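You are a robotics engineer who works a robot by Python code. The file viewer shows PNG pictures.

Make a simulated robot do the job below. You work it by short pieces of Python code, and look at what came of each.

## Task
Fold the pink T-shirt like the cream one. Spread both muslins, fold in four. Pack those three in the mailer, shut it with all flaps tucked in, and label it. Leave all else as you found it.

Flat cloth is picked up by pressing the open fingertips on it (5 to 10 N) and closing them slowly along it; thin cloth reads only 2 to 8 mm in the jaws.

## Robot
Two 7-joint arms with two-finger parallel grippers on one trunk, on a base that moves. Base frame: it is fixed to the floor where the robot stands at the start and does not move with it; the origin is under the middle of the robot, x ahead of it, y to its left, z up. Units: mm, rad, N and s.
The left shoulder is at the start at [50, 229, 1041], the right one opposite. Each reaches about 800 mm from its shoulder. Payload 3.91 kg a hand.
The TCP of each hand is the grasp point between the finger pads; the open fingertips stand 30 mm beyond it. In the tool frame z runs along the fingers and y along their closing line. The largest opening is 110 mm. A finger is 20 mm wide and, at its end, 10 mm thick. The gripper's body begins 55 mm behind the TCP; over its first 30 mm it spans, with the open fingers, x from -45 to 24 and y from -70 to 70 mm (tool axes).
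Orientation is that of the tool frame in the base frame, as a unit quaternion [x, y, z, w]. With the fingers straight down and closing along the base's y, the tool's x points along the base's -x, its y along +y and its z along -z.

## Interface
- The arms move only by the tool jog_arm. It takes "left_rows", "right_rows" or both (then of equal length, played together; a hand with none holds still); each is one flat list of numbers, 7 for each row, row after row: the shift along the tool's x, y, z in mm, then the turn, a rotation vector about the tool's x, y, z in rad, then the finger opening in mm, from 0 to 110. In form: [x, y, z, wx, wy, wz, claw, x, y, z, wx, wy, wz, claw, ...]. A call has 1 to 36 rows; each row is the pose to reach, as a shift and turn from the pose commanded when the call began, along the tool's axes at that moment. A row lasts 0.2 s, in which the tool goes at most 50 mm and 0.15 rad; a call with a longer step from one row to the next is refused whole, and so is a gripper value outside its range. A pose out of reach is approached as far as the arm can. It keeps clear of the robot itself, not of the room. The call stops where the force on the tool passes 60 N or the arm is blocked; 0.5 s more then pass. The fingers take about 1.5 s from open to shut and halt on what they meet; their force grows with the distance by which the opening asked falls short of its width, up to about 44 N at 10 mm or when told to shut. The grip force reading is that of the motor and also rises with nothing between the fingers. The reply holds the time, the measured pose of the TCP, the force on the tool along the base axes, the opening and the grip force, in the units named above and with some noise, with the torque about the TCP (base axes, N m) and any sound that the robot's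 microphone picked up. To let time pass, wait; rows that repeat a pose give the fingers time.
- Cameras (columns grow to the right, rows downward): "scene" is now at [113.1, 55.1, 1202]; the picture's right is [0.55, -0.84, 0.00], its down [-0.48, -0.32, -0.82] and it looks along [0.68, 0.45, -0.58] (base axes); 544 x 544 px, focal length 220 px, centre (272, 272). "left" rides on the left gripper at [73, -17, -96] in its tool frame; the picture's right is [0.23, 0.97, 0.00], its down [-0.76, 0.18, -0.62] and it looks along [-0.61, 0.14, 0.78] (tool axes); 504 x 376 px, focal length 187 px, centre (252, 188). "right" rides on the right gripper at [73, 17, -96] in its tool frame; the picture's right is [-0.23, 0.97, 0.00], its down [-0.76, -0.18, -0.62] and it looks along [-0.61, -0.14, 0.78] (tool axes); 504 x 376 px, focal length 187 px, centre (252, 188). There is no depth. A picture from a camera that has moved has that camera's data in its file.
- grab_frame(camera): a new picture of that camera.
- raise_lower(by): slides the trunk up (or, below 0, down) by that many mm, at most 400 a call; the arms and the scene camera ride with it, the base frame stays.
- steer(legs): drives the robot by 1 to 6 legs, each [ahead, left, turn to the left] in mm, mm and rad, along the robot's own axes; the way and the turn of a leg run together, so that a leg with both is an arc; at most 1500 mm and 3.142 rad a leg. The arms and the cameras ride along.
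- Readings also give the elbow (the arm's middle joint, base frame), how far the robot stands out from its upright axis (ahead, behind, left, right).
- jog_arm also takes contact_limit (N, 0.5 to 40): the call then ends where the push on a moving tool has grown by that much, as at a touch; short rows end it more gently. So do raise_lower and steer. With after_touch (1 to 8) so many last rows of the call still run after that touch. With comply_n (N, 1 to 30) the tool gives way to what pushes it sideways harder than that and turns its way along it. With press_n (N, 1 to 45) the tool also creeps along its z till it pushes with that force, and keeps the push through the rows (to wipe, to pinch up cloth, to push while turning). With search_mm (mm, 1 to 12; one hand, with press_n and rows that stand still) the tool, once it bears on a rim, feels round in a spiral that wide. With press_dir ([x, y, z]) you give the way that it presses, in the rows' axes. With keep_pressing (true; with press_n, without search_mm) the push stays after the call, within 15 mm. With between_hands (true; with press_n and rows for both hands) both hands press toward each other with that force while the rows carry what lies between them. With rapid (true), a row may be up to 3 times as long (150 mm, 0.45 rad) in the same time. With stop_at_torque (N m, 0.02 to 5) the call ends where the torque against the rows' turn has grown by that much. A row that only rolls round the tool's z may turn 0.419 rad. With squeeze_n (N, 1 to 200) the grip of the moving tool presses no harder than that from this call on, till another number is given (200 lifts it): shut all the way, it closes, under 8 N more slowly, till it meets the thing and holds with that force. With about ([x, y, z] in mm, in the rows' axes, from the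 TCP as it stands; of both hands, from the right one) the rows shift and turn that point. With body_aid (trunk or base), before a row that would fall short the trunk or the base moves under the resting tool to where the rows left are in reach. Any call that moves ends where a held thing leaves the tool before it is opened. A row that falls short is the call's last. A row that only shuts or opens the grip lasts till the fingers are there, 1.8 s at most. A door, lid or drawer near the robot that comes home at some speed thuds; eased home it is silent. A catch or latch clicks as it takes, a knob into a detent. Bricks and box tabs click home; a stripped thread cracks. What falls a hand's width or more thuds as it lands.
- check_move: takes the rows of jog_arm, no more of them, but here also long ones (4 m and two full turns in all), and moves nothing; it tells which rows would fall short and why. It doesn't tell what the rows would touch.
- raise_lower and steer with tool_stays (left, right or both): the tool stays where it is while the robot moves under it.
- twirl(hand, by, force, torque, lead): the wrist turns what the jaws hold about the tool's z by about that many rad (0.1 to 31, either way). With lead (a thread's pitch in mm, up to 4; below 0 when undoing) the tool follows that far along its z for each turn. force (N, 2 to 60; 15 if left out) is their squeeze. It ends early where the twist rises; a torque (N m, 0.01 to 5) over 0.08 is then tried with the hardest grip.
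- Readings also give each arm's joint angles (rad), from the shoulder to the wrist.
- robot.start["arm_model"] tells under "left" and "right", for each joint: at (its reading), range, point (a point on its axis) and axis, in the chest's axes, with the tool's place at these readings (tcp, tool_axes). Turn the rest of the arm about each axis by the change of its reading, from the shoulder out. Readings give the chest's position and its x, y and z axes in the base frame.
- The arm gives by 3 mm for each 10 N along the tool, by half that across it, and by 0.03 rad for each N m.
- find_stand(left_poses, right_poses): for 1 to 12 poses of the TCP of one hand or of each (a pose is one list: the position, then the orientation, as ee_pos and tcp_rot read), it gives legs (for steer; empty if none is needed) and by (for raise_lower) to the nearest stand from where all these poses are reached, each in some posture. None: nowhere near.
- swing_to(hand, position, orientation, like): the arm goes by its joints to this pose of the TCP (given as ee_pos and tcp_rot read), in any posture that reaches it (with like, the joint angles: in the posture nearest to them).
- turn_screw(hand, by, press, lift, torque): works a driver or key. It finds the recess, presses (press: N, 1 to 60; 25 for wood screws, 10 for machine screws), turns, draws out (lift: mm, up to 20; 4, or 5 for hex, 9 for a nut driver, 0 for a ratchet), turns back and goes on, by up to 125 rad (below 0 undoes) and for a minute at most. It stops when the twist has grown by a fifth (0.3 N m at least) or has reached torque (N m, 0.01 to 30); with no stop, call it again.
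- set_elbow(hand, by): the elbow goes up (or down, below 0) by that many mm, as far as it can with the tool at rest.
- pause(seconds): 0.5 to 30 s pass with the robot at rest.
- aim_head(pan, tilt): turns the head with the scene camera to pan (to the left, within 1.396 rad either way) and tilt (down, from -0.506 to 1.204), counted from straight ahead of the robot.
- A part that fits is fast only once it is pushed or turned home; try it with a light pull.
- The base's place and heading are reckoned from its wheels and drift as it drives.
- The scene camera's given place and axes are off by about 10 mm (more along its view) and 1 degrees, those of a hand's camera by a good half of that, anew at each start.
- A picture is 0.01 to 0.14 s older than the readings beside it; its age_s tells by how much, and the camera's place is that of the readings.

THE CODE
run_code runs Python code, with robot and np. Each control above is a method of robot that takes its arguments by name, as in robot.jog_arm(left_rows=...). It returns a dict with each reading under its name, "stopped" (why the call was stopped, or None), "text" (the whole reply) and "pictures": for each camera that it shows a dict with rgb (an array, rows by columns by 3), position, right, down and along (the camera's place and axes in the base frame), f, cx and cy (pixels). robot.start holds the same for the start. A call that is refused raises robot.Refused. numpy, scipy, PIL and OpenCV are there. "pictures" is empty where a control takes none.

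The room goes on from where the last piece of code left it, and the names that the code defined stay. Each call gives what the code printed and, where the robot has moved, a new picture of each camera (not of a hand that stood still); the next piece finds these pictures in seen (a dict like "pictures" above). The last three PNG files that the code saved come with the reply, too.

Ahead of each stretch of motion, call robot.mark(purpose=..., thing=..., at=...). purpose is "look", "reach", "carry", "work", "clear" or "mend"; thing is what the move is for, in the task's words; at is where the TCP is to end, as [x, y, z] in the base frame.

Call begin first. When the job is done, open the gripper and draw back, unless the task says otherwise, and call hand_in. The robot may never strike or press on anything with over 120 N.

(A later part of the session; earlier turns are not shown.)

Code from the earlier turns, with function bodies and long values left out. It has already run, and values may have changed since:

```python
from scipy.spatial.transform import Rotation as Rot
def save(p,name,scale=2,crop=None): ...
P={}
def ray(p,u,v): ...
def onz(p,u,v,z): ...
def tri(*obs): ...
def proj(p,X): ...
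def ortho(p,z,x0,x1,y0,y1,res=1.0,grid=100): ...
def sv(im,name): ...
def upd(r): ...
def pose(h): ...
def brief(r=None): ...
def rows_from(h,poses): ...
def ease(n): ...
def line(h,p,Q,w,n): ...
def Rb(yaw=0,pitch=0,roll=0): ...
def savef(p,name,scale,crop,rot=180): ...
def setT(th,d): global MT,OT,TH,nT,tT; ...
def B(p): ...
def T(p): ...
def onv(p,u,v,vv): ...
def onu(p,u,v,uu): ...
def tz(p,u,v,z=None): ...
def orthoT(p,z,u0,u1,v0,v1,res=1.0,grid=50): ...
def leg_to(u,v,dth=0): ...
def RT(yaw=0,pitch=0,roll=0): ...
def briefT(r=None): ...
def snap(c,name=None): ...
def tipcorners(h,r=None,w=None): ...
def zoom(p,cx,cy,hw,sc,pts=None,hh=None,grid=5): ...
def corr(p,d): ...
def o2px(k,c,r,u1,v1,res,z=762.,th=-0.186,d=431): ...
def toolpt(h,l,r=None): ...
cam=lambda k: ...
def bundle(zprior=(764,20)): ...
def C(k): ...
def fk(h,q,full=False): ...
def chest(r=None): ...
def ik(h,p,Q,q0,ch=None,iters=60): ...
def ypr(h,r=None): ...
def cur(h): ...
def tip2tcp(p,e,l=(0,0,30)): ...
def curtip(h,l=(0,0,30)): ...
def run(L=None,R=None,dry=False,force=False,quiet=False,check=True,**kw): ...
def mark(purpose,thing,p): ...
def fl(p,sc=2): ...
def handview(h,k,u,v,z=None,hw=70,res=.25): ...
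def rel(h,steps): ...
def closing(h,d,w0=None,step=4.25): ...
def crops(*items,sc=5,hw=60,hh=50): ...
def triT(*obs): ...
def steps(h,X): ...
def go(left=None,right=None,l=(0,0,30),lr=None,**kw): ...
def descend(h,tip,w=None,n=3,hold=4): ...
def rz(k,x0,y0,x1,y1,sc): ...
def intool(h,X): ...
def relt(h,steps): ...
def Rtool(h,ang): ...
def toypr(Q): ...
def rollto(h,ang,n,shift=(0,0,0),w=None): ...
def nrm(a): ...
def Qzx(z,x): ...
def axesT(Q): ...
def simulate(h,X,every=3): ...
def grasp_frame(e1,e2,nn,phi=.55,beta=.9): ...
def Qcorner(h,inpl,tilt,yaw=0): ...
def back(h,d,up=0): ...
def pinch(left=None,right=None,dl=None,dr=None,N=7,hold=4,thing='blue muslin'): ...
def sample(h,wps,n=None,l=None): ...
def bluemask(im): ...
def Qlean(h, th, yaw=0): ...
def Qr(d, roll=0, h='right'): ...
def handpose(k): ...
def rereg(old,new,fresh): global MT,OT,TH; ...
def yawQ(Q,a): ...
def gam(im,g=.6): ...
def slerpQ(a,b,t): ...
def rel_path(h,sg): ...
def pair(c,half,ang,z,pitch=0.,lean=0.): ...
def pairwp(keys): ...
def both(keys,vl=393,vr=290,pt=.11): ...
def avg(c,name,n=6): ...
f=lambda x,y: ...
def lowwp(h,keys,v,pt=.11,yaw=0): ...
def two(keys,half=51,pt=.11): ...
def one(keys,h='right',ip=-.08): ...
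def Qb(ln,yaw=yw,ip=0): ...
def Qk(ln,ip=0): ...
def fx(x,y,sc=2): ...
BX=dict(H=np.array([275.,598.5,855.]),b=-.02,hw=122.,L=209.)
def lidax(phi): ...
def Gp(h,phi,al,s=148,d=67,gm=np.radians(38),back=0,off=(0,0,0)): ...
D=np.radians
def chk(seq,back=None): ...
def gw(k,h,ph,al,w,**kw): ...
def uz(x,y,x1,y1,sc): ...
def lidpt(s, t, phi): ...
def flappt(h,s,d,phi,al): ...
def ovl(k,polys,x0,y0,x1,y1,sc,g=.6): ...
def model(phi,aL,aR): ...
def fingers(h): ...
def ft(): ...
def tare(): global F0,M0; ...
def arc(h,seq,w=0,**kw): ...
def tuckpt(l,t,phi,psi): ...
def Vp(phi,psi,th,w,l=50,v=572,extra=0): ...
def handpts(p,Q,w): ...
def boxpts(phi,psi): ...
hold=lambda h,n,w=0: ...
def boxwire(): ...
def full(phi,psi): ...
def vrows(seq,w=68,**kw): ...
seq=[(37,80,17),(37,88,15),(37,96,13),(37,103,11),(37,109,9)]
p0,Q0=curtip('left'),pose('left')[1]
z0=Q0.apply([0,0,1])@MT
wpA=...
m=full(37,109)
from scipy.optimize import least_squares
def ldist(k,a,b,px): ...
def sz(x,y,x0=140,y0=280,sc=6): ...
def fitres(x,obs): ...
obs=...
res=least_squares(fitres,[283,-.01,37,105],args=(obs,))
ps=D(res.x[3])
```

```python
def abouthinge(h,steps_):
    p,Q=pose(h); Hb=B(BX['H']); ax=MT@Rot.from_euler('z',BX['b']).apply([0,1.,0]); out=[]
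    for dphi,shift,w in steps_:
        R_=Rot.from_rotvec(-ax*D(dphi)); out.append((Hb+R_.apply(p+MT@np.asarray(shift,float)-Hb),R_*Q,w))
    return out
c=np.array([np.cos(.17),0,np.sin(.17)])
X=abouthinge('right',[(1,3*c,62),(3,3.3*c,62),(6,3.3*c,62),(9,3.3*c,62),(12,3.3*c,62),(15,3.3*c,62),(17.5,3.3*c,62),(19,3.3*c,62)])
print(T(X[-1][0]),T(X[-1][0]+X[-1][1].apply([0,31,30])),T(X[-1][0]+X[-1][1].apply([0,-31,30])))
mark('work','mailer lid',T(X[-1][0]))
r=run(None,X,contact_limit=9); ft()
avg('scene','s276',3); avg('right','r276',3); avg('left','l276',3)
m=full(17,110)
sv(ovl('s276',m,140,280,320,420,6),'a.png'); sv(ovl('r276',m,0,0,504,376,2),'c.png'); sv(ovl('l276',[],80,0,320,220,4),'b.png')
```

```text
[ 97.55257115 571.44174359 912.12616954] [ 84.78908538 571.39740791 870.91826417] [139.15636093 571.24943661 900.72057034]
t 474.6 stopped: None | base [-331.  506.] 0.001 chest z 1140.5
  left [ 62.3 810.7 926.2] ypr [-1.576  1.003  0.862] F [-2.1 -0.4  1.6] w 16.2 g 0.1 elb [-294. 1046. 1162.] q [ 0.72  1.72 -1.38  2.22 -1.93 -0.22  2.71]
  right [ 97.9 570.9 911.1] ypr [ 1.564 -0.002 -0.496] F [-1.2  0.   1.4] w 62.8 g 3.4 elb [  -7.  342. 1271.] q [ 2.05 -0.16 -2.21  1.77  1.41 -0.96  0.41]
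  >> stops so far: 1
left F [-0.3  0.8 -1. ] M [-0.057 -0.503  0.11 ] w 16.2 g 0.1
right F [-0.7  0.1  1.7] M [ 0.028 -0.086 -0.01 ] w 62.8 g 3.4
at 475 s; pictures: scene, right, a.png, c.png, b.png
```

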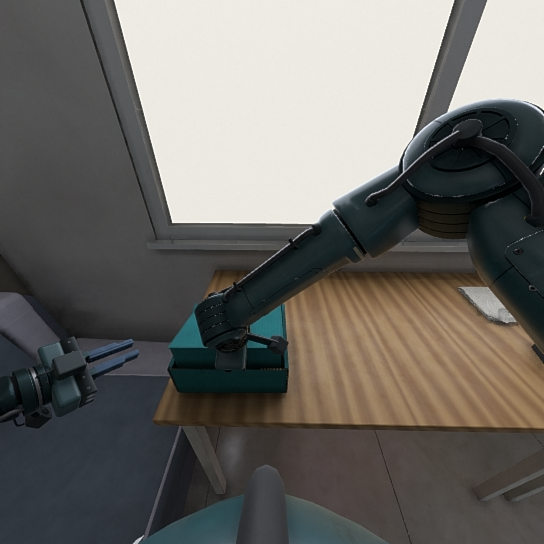

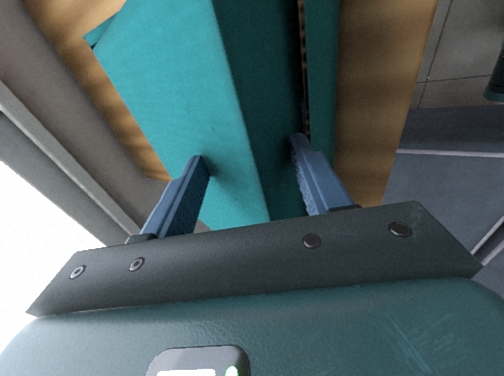

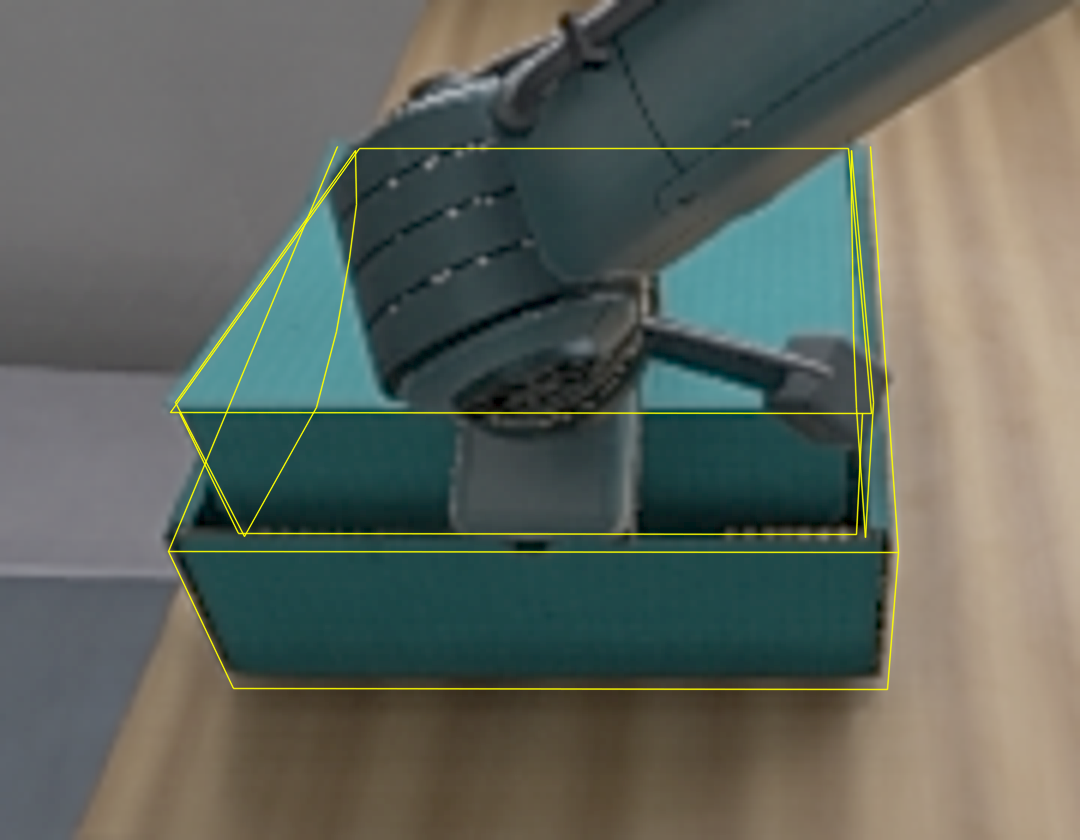

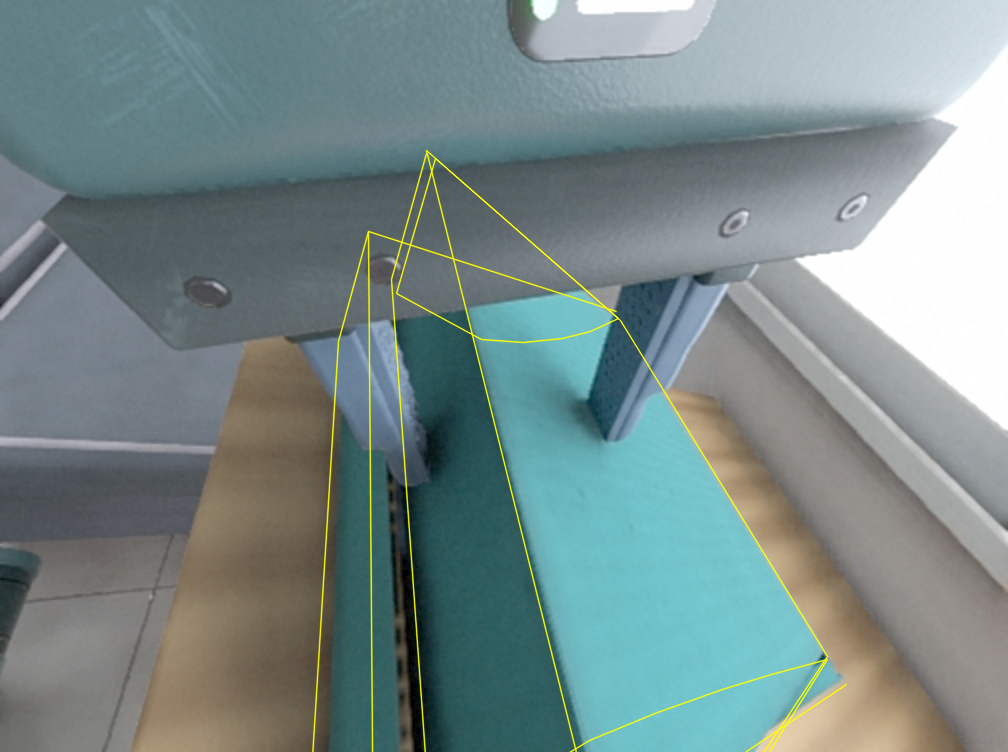

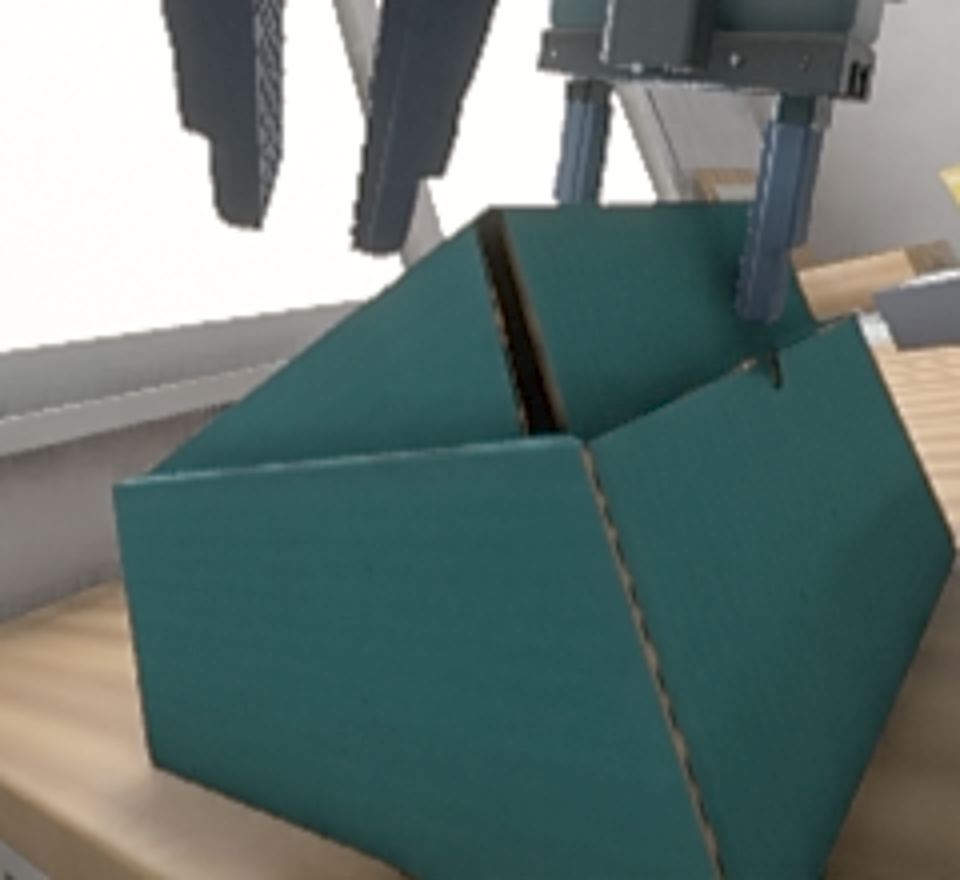

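```python
BX['H'][0]=284.
Ff=T(toolpt('right',[0,-31.4,30])); print(Ff)
rel_=Ff[[0,2]]-BX['H'][[0,2]]; rad=np.linalg.norm(rel_); a0=np.degrees(np.arctan2(rel_[1],-rel_[0])); print(rad,a0)
def farrow(a,th,w,v=571):
    F=np.array([BX['H'][0]-rad*np.cos(D(a)),v,BX['H'][2]+rad*np.sin(D(a))]); Q=Qcorner('right',0,D(th),0)
    return (B(F)-Q.apply([0,-w/2,30]),Q,w)
X=[farrow(*e) for e in[(a0-.7,23,66),(a0-1.6,17,73),(a0-3,11,81),(a0-5,5,90),(a0-8,1,94),(7,0,94),(4.5,0,94),(2.5,0,94),(1.2,0,94),(0.3,0,94)]]
for p,Q,w in X: print(T(p+Q.apply([0,-w/2,30])).round(),T(p+Q.apply([0,w/2,30])).round())
mark('work','mailer lid',T(X[-1][0]))
r=run(None,X,contact_limit=14); ft()
avg('scene','s277',3); avg('right','r277',3); avg('left','l277',3)
sv(ovl('s277',[],140,280,320,420,6),'a.png'); sv(ovl('r277',[],0,0,504,376,2),'c.png'); sv(ovl('l277',[],80,0,320,220,4),'b.png')
```

```text
[139.77975647 570.58510419 899.66248057]
150.684739953208 16.843616059630754
[139. 571. 898.] [ 79. 571. 872.]
[139. 571. 896.] [ 69. 571. 874.]
[138. 571. 892.] [ 58. 571. 877.]
[137. 571. 887.] [ 47. 571. 879.]
[135. 571. 879.] [ 41. 571. 878.]
[134. 571. 874.] [ 40. 571. 874.]
[134. 571. 868.] [ 40. 571. 868.]
[133. 571. 863.] [ 39. 571. 863.]
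[133. 571. 859.] [ 39. 571. 859.]
[133. 571. 857.] [ 39. 571. 857.]
t 477.0 stopped: None | base [-331.  506.] 0.001 chest z 1139.9
  left [ 62.2 810.7 926.3] ypr [-1.576  1.003  0.862] F [-2.1 -0.6  1.7] w 16.2 g 0.1 elb [-294. 1046. 1162.] q [ 0.72  1.72 -1.38  2.22 -1.93 -0.22  2.71]
  right [ 86.7 571.3 887.8] ypr [ 1.573  0.    -0.003] F [-0.8 -0.1  2.8] w 94.0 g 0.0 elb [  20.  309. 1208.] q [ 1.82 -0.04 -2.07  1.49  1.89 -1.1  -0.18]
  >> stops so far: 1
left F [-0.3  0.6 -0.9] M [-0.047 -0.501  0.14 ] w 16.2 g 0.1
right F [-0.3  0.   3.1] M [ 0.007 -0.08   0.01 ] w 94.0 g 0.0
at 477 s; pictures: scene, right, a.png, c.png, b.png
```

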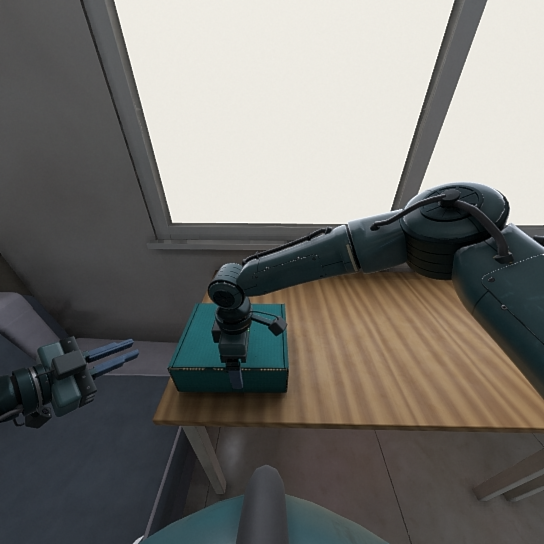

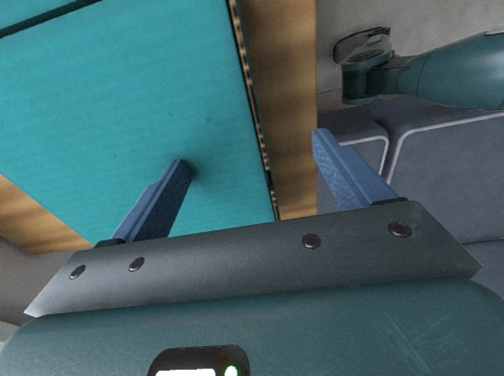

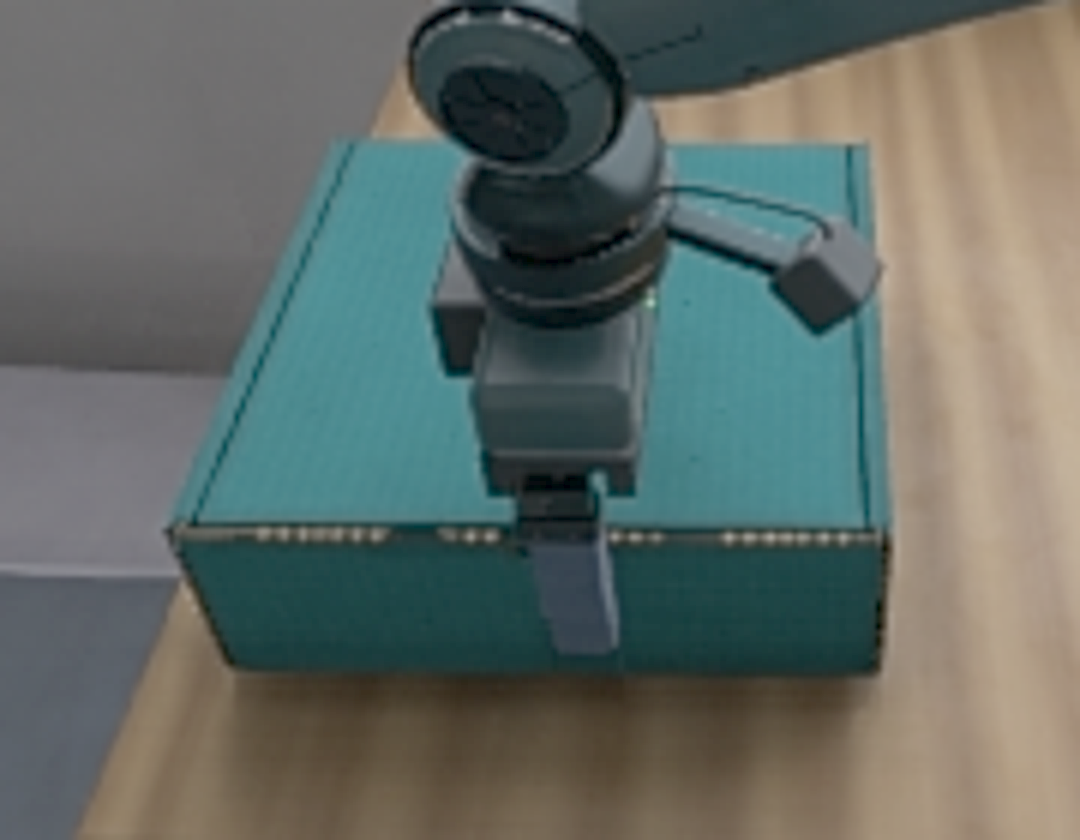

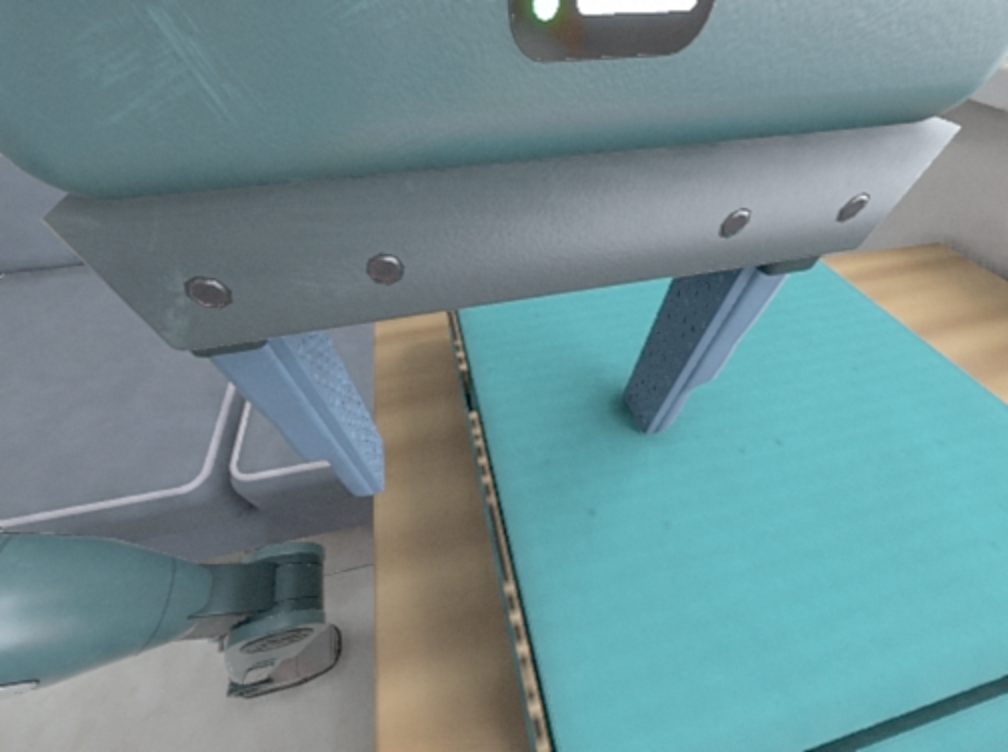

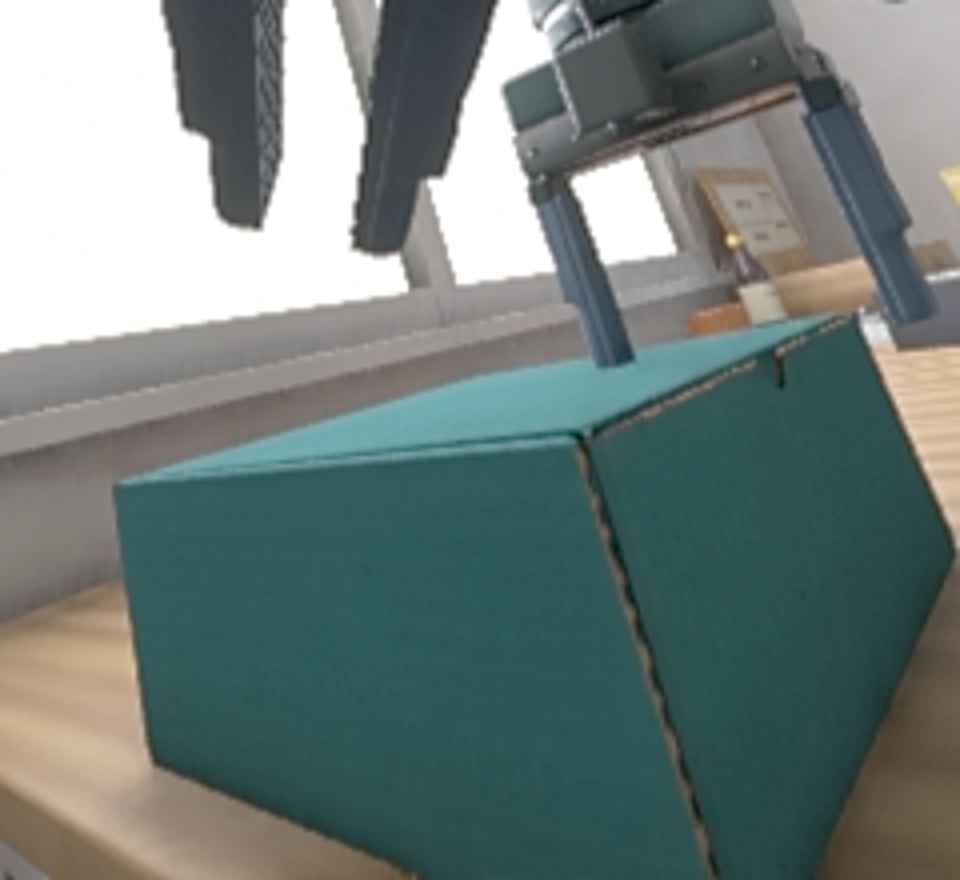

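```python
r=run(None,rel('right',[((0,0,-2),94),((0,0,-4),94),((0,0,-6),94)]),contact_limit=7); ft()
avg('left','l278',3); avg('right','r278',3)
sv(ovl('l278',[],80,0,320,220,4),'b.png'); sv(ovl('r278',[],0,0,504,376,2),'c.png')
```

```text
t 478.1 stopped: None | base [-331.  506.] 0.001 chest z 1139.9
  left [ 62.3 810.6 926.2] ypr [-1.576  1.003  0.862] F [-2.  -0.5  1.7] w 16.2 g 0.0 elb [-294. 1046. 1161.] q [ 0.72  1.72 -1.38  2.22 -1.93 -0.22  2.71]
  right [ 86.7 571.2 881.6] ypr [ 1.573  0.    -0.003] F [-1.  -0.3  2. ] w 94.0 g 0.1 elb [  21.  309. 1204.] q [ 1.81 -0.05 -2.08  1.49  1.88 -1.09 -0.18]
  >> stops so far: 1
left F [-0.2  0.7 -0.9] M [-0.049 -0.491  0.13 ] w 16.2 g 0.0
right F [-0.5 -0.2  2.3] M [ 0.019 -0.088  0.01 ] w 94.0 g 0.1
at 478 s; pictures: scene, right, b.png, c.png
```

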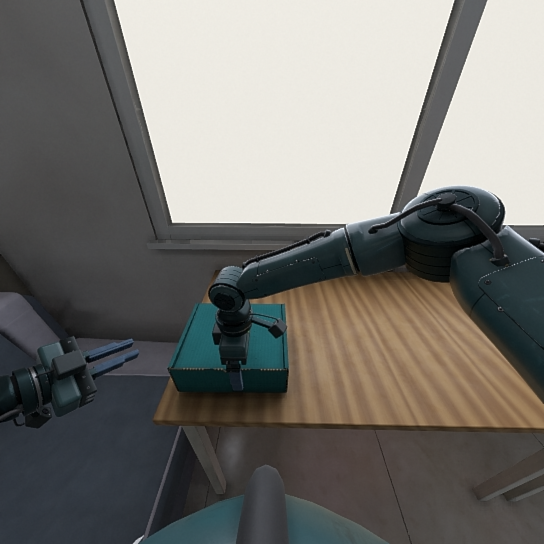

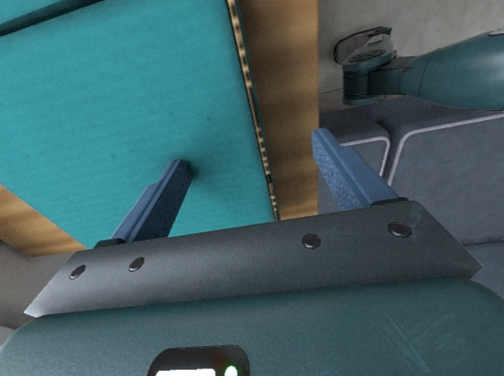

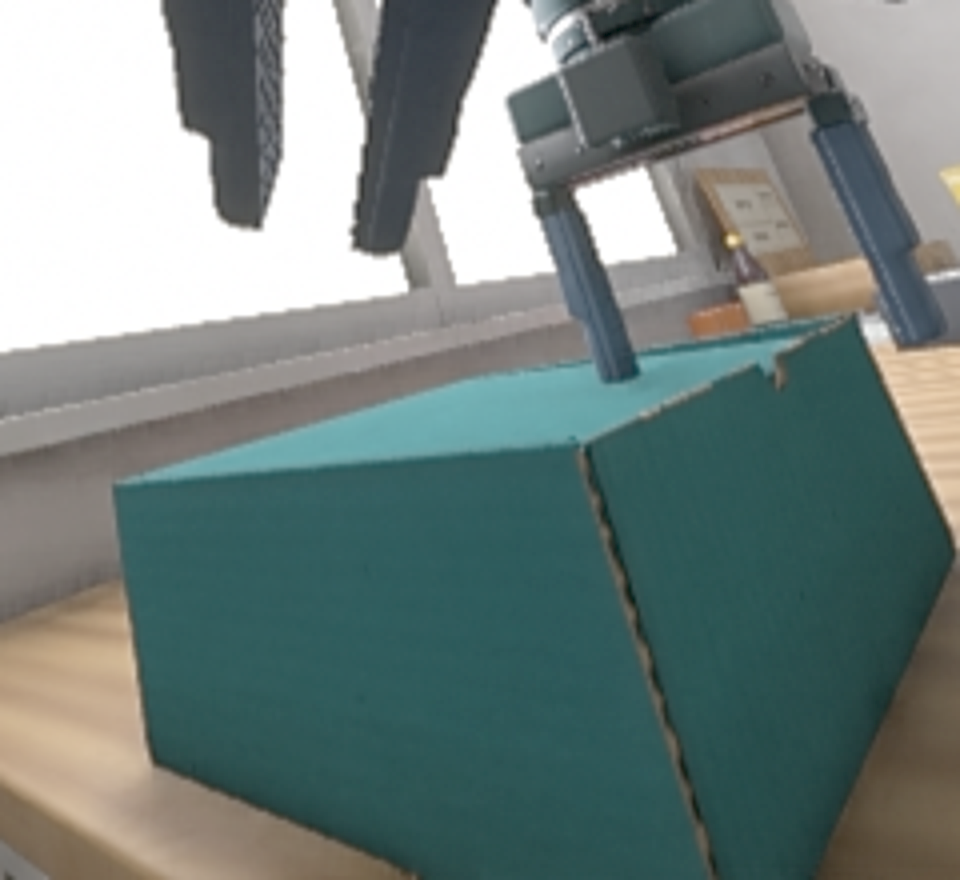

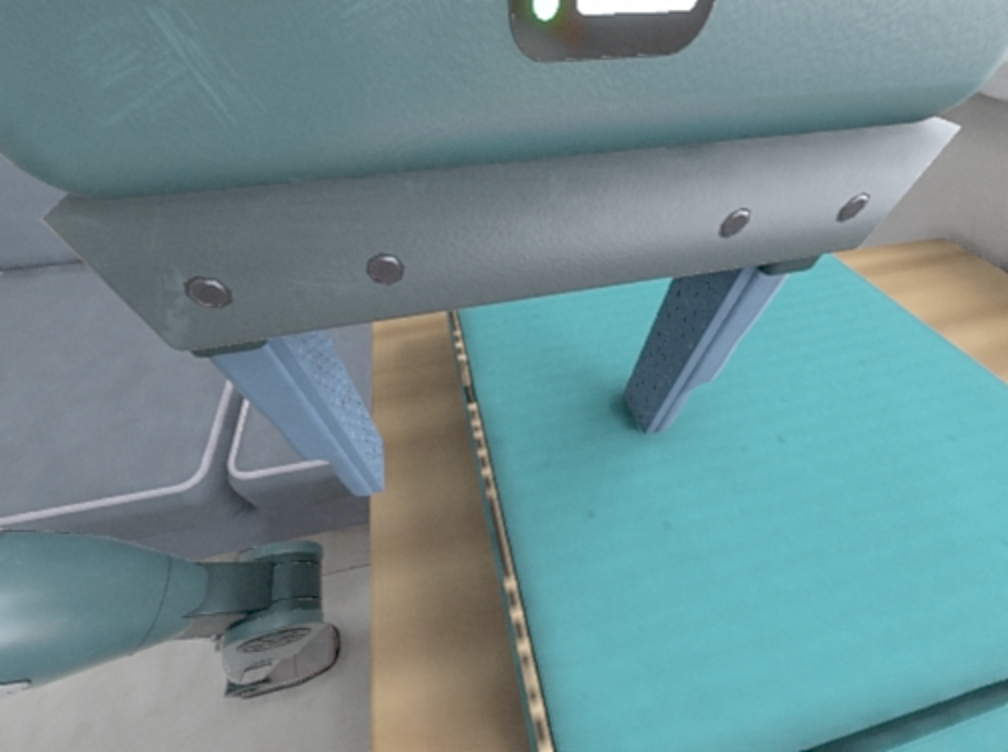

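```python
mark('clear','mailer lid',[100,470,975])
p=curtip('right')
wp=[(2,p+[0,0,14],Qcorner('right',0,0),94),(4,p+[2,-15,55],Qcorner('right',.03,.05),80),(8,(110,460,945),Qcorner('right',.1,.3),50)]
r=go(None,wp)
avg('scene','s279',4); avg('left','l279',3); avg('right','r279',3)
sv(ovl('s279',[],140,280,320,420,6),'a.png'); sv(ovl('l279',[],80,0,320,220,4),'b.png')
# earlier pictures in which the dispenser shows
Dp=B([150,-290,845]); out=[]
for k,p in P.items():
    try:
        c=C(k); d=(Dp-np.array(c['position'])); z=d@np.array(c['along'])
        q=proj(c,Dp); h_,w_=p['rgb'].shape[:2]
        if z>50 and 30<q[0]<w_-30 and 20<q[1]<(h_-20 if k[0]=='s' else 190): out.append((round(float(np.linalg.norm(d))),k,q.round().tolist()))
    except Exception as e: pass
print(sorted(out)[:40])
```

```text
t 480.2 stopped: None | base [-331.  506.] 0.001 chest z 1140.1
  left [ 62.4 810.6 926.2] ypr [-1.577  1.002  0.862] F [-2.2 -0.7  1.4] w 16.2 g 0.0 elb [-294. 1046. 1162.] q [ 0.72  1.72 -1.38  2.22 -1.93 -0.22  2.71]
  right [101.3 456.5 972.2] ypr [ 1.591  0.096 -0.295] F [-0.6 -0.2 -0.5] w 49.7 g 0.0 elb [ -26.  178. 1286.] q [ 2.13  0.38 -2.13  1.99  1.62 -0.95 -0.04]
  >> stops so far: 1
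[(196, 'r27', [86.0, 27.0]), (196, 'r29', [87.0, 27.0]), (196, 'r31', [87.0, 27.0]), (205, 'r3', [116.0, 26.0]), (255, 'r2', [247.0, 146.0]), (349, 'l30', [295.0, 162.0]), (358, 'l29', [298.0, 160.0]), (373, 'l31', [268.0, 149.0]), (375, 'l28', [325.0, 162.0]), (576, 'l33', [260.0, 73.0]), (576, 's27', [423.0, 289.0]), (576, 's28', [423.0, 289.0]), (576, 's32', [423.0, 289.0]), (576, 's33', [423.0, 289.0]), (576, 's34', [423.0, 289.0]), (584, 'l32', [254.0, 93.0]), (623, 's10', [508.0, 288.0]), (623, 's12', [508.0, 287.0]), (623, 's17', [508.0, 287.0]), (623, 's4', [508.0, 288.0]), (623, 's6', [508.0, 288.0]), (623, 's9', [507.0, 288.0]), (624, 's11', [507.0, 288.0]), (624, 's13', [507.0, 288.0]), (624, 's15', [508.0, 288.0]), (624, 's21', [507.0, 288.0]), (624, 's3', [507.0, 288.0]), (624, 's7', [507.0, 288.0]), (624, 's8', [507.0, 288.0]), (625, 's16', [506.0, 288.0]), (638, 's202', [403.0, 291.0]), (638, 's203', [403.0, 291.0]), (638, 's204', [403.0, 291.0]), (638, 's205', [403.0, 291.0]), (641, 's39', [404.0, 317.0]), (641, 's45', [404.0, 317.0]), (641, 's48', [404.0, 317.0]), (641, 's49', [404.0, 317.0]), (641, 's50', [404.0, 317.0]), (642, 's35', [404.0, 317.0])]
at 480 s; pictures: scene, right, a.png, b.png
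```

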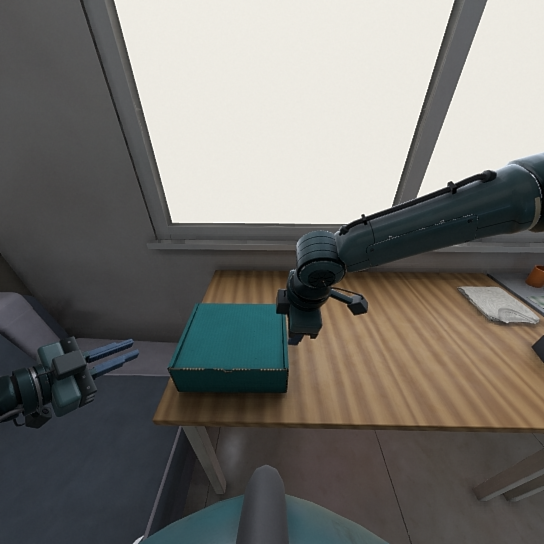

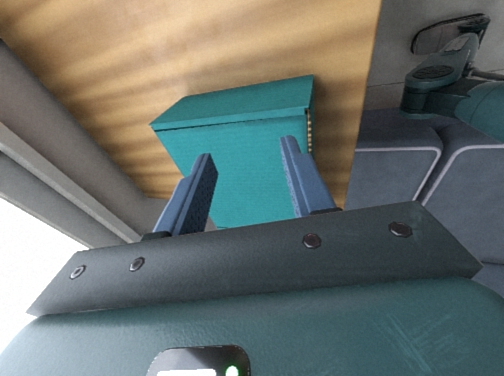

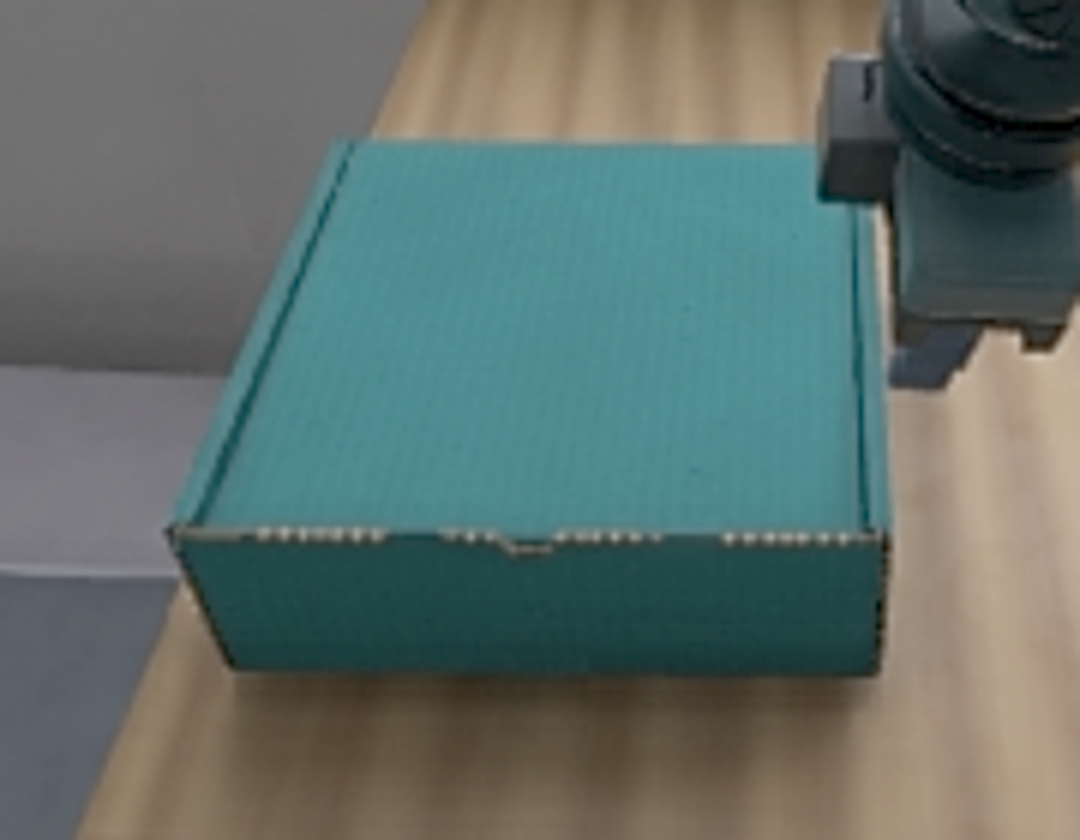

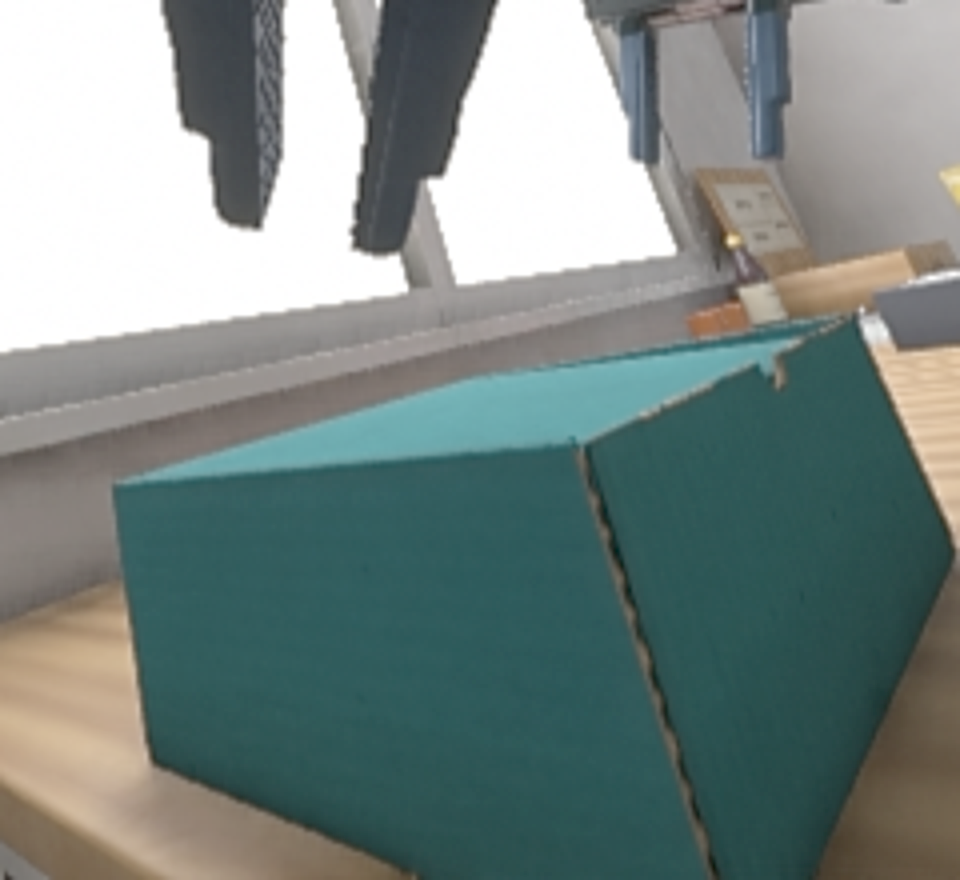

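```python
def crop_at(k,pt,hw,sc):
    q=proj(C(k),B(pt)); H_,W_=P[k]['rgb'].shape[:2]
    x0=int(np.clip(q[0]-hw,0,W_-2*hw)); y0=int(np.clip(q[1]-hw,0,H_-2*hw)); print(k,x0,y0,x0+2*hw,y0+2*hw,sc,T(P[k]['position']).round())
    return gam(rz(k,x0,y0,x0+2*hw,y0+2*hw,sc),.8)
sv(np.vstack([np.hstack([crop_at('r2',[130,-290,830],90,3),crop_at('r3',[130,-290,830],90,3)]),np.hstack([crop_at('l30',[130,-290,830],90,3),crop_at('l31',[130,-290,830],90,3)])]),'a.png')
sv(np.hstack([crop_at('s27',[130,-290,830],54,5),crop_at('s202',[130,-290,830],54,5)]),'b.png')
print(sorted(out)[40:])
```

```text
r2 155 36 335 216 3 [ -41. -296. 1025.]
r3 8 0 188 180 3 [ 107. -196. 1025.]
l30 192 78 372 258 3 [ 98.  51. 852.]
l31 166 65 346 245 3 [ 96.  62. 936.]
s27 370 246 478 354 5 [-168.   37. 1189.]
s202 349 246 457 354 5 [-173.   37. 1280.]
[(642, 's36', [404.0, 317.0]), (642, 's38', [404.0, 317.0]), (642, 's40', [404.0, 317.0]), (642, 's43', [404.0, 317.0]), (642, 's44', [404.0, 317.0]), (642, 's51', [404.0, 317.0]), (642, 's57', [404.0, 317.0]), (643, 's1', [288.0, 260.0]), (643, 's2', [288.0, 260.0]), (643, 's37', [404.0, 317.0]), (658, 's22', [483.0, 262.0]), (658, 's23', [483.0, 262.0]), (659, 's26', [483.0, 289.0]), (660, 's24', [174.0, 366.0]), (660, 's25', [483.0, 289.0]), (666, 's206', [127.0, 433.0]), (667, 's216', [420.0, 356.0]), (667, 's217', [420.0, 356.0]), (667, 's218', [420.0, 356.0]), (667, 's219', [420.0, 356.0]), (667, 's221', [420.0, 356.0]), (667, 's222', [420.0, 356.0]), (667, 's223', [420.0, 356.0]), (667, 's224', [420.0, 355.0]), (667, 's226', [420.0, 356.0]), (667, 's227', [420.0, 356.0]), (667, 's228', [420.0, 356.0]), (667, 's230', [420.0, 355.0]), (668, 's220', [420.0, 356.0]), (668, 's225', [420.0, 355.0]), (668, 's229', [420.0, 356.0]), (668, 's231', [420.0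, 356.0]), (668, 's232', [420.0, 356.0]), (819, 's208', [398.0, 377.0]), (1204, 'l276', [87.0, 156.0]), (1204, 'l277', [87.0, 156.0]), (1204, 'l278', [87.0, 156.0]), (1204, 'l279', [87.0, 156.0]), (1205, 'l275', [87.0, 157.0])]
at 480 s; pictures: a.png, b.png
```

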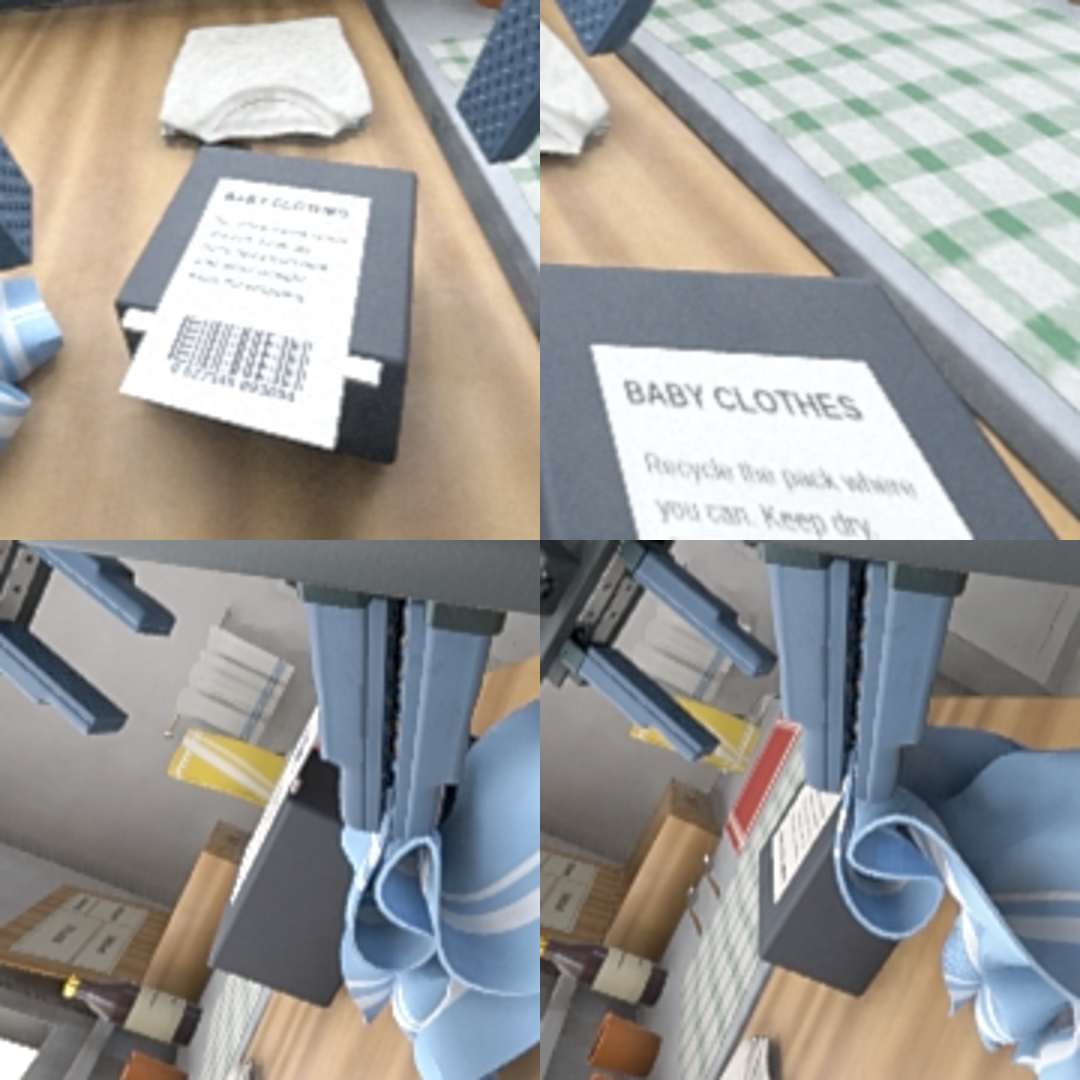

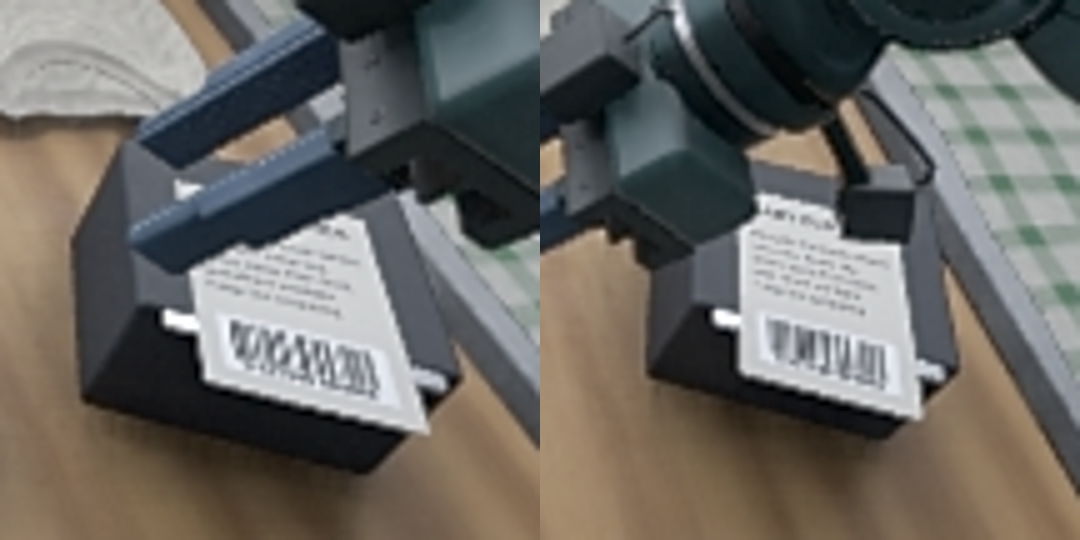

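```python
a=lambda x,y:('r2',335-x/3,216-y/3); b=lambda x,y:('s27',370+x/5,246+y/5); c_=lambda x,y:('s202',349+(x-540)/5,246+y/5); d_=lambda x,y:('r3',188-(x-540)/3,180-y/3)
print('NL',triT(a(120,391),b(203,380)),triT(a(120,391),c_(738,372)))
print('NR',triT(a(335,450),b(430,433)),triT(a(335,450),c_(921,419)))
print('FL',triT(a(220,179),b(176,181),d_(591,344)))
print('FR',triT(a(370,198),d_(868,360)))
print('barL',triT(a(124,318),b(165,317)),'barR',triT(a(380,374),b(447,383)))
print('top NL',triT(a(116,303),b(135,306)),'top NR',triT(a(408,362),b(463,374)),'top FR',triT(a(416,174),d_(878,281)))
sv(gam(orthoT(C('r2'),838,20,280,-400,-190,.25,20),.8),'a.png')
```

```text
NL (array([  77.7, -235.6,  831.5]), [1.3, 1.3]) (array([  77.7, -235.3,  830.7]), [1.7, 1.7])
NR (array([  53.3, -307.4,  833.8]), [1.6, 1.6]) (array([  53.3, -307.3,  832.8]), [1.9, 1.9])
FL (array([ 184.4, -270. ,  834.2]), [1.6, 2.2, 2.3])
FR (array([ 162.7, -340.7,  836.4]), [1.4, 1.4])
barL (array([ 106.2, -232.5,  833.5]), [0.9, 0.9]) barR (array([  74.6, -325.9,  835.6]), [2.2, 2.2])
top NL (array([ 116.4, -226.4,  828.4]), [1.5, 1.5]) top NR (array([  80. , -336.9,  833.3]), [1.9, 1.9]) top FR (array([ 180.9, -367.6,  833.1]), [1.5, 1.5])
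at 480 s; pictures: a.png
```

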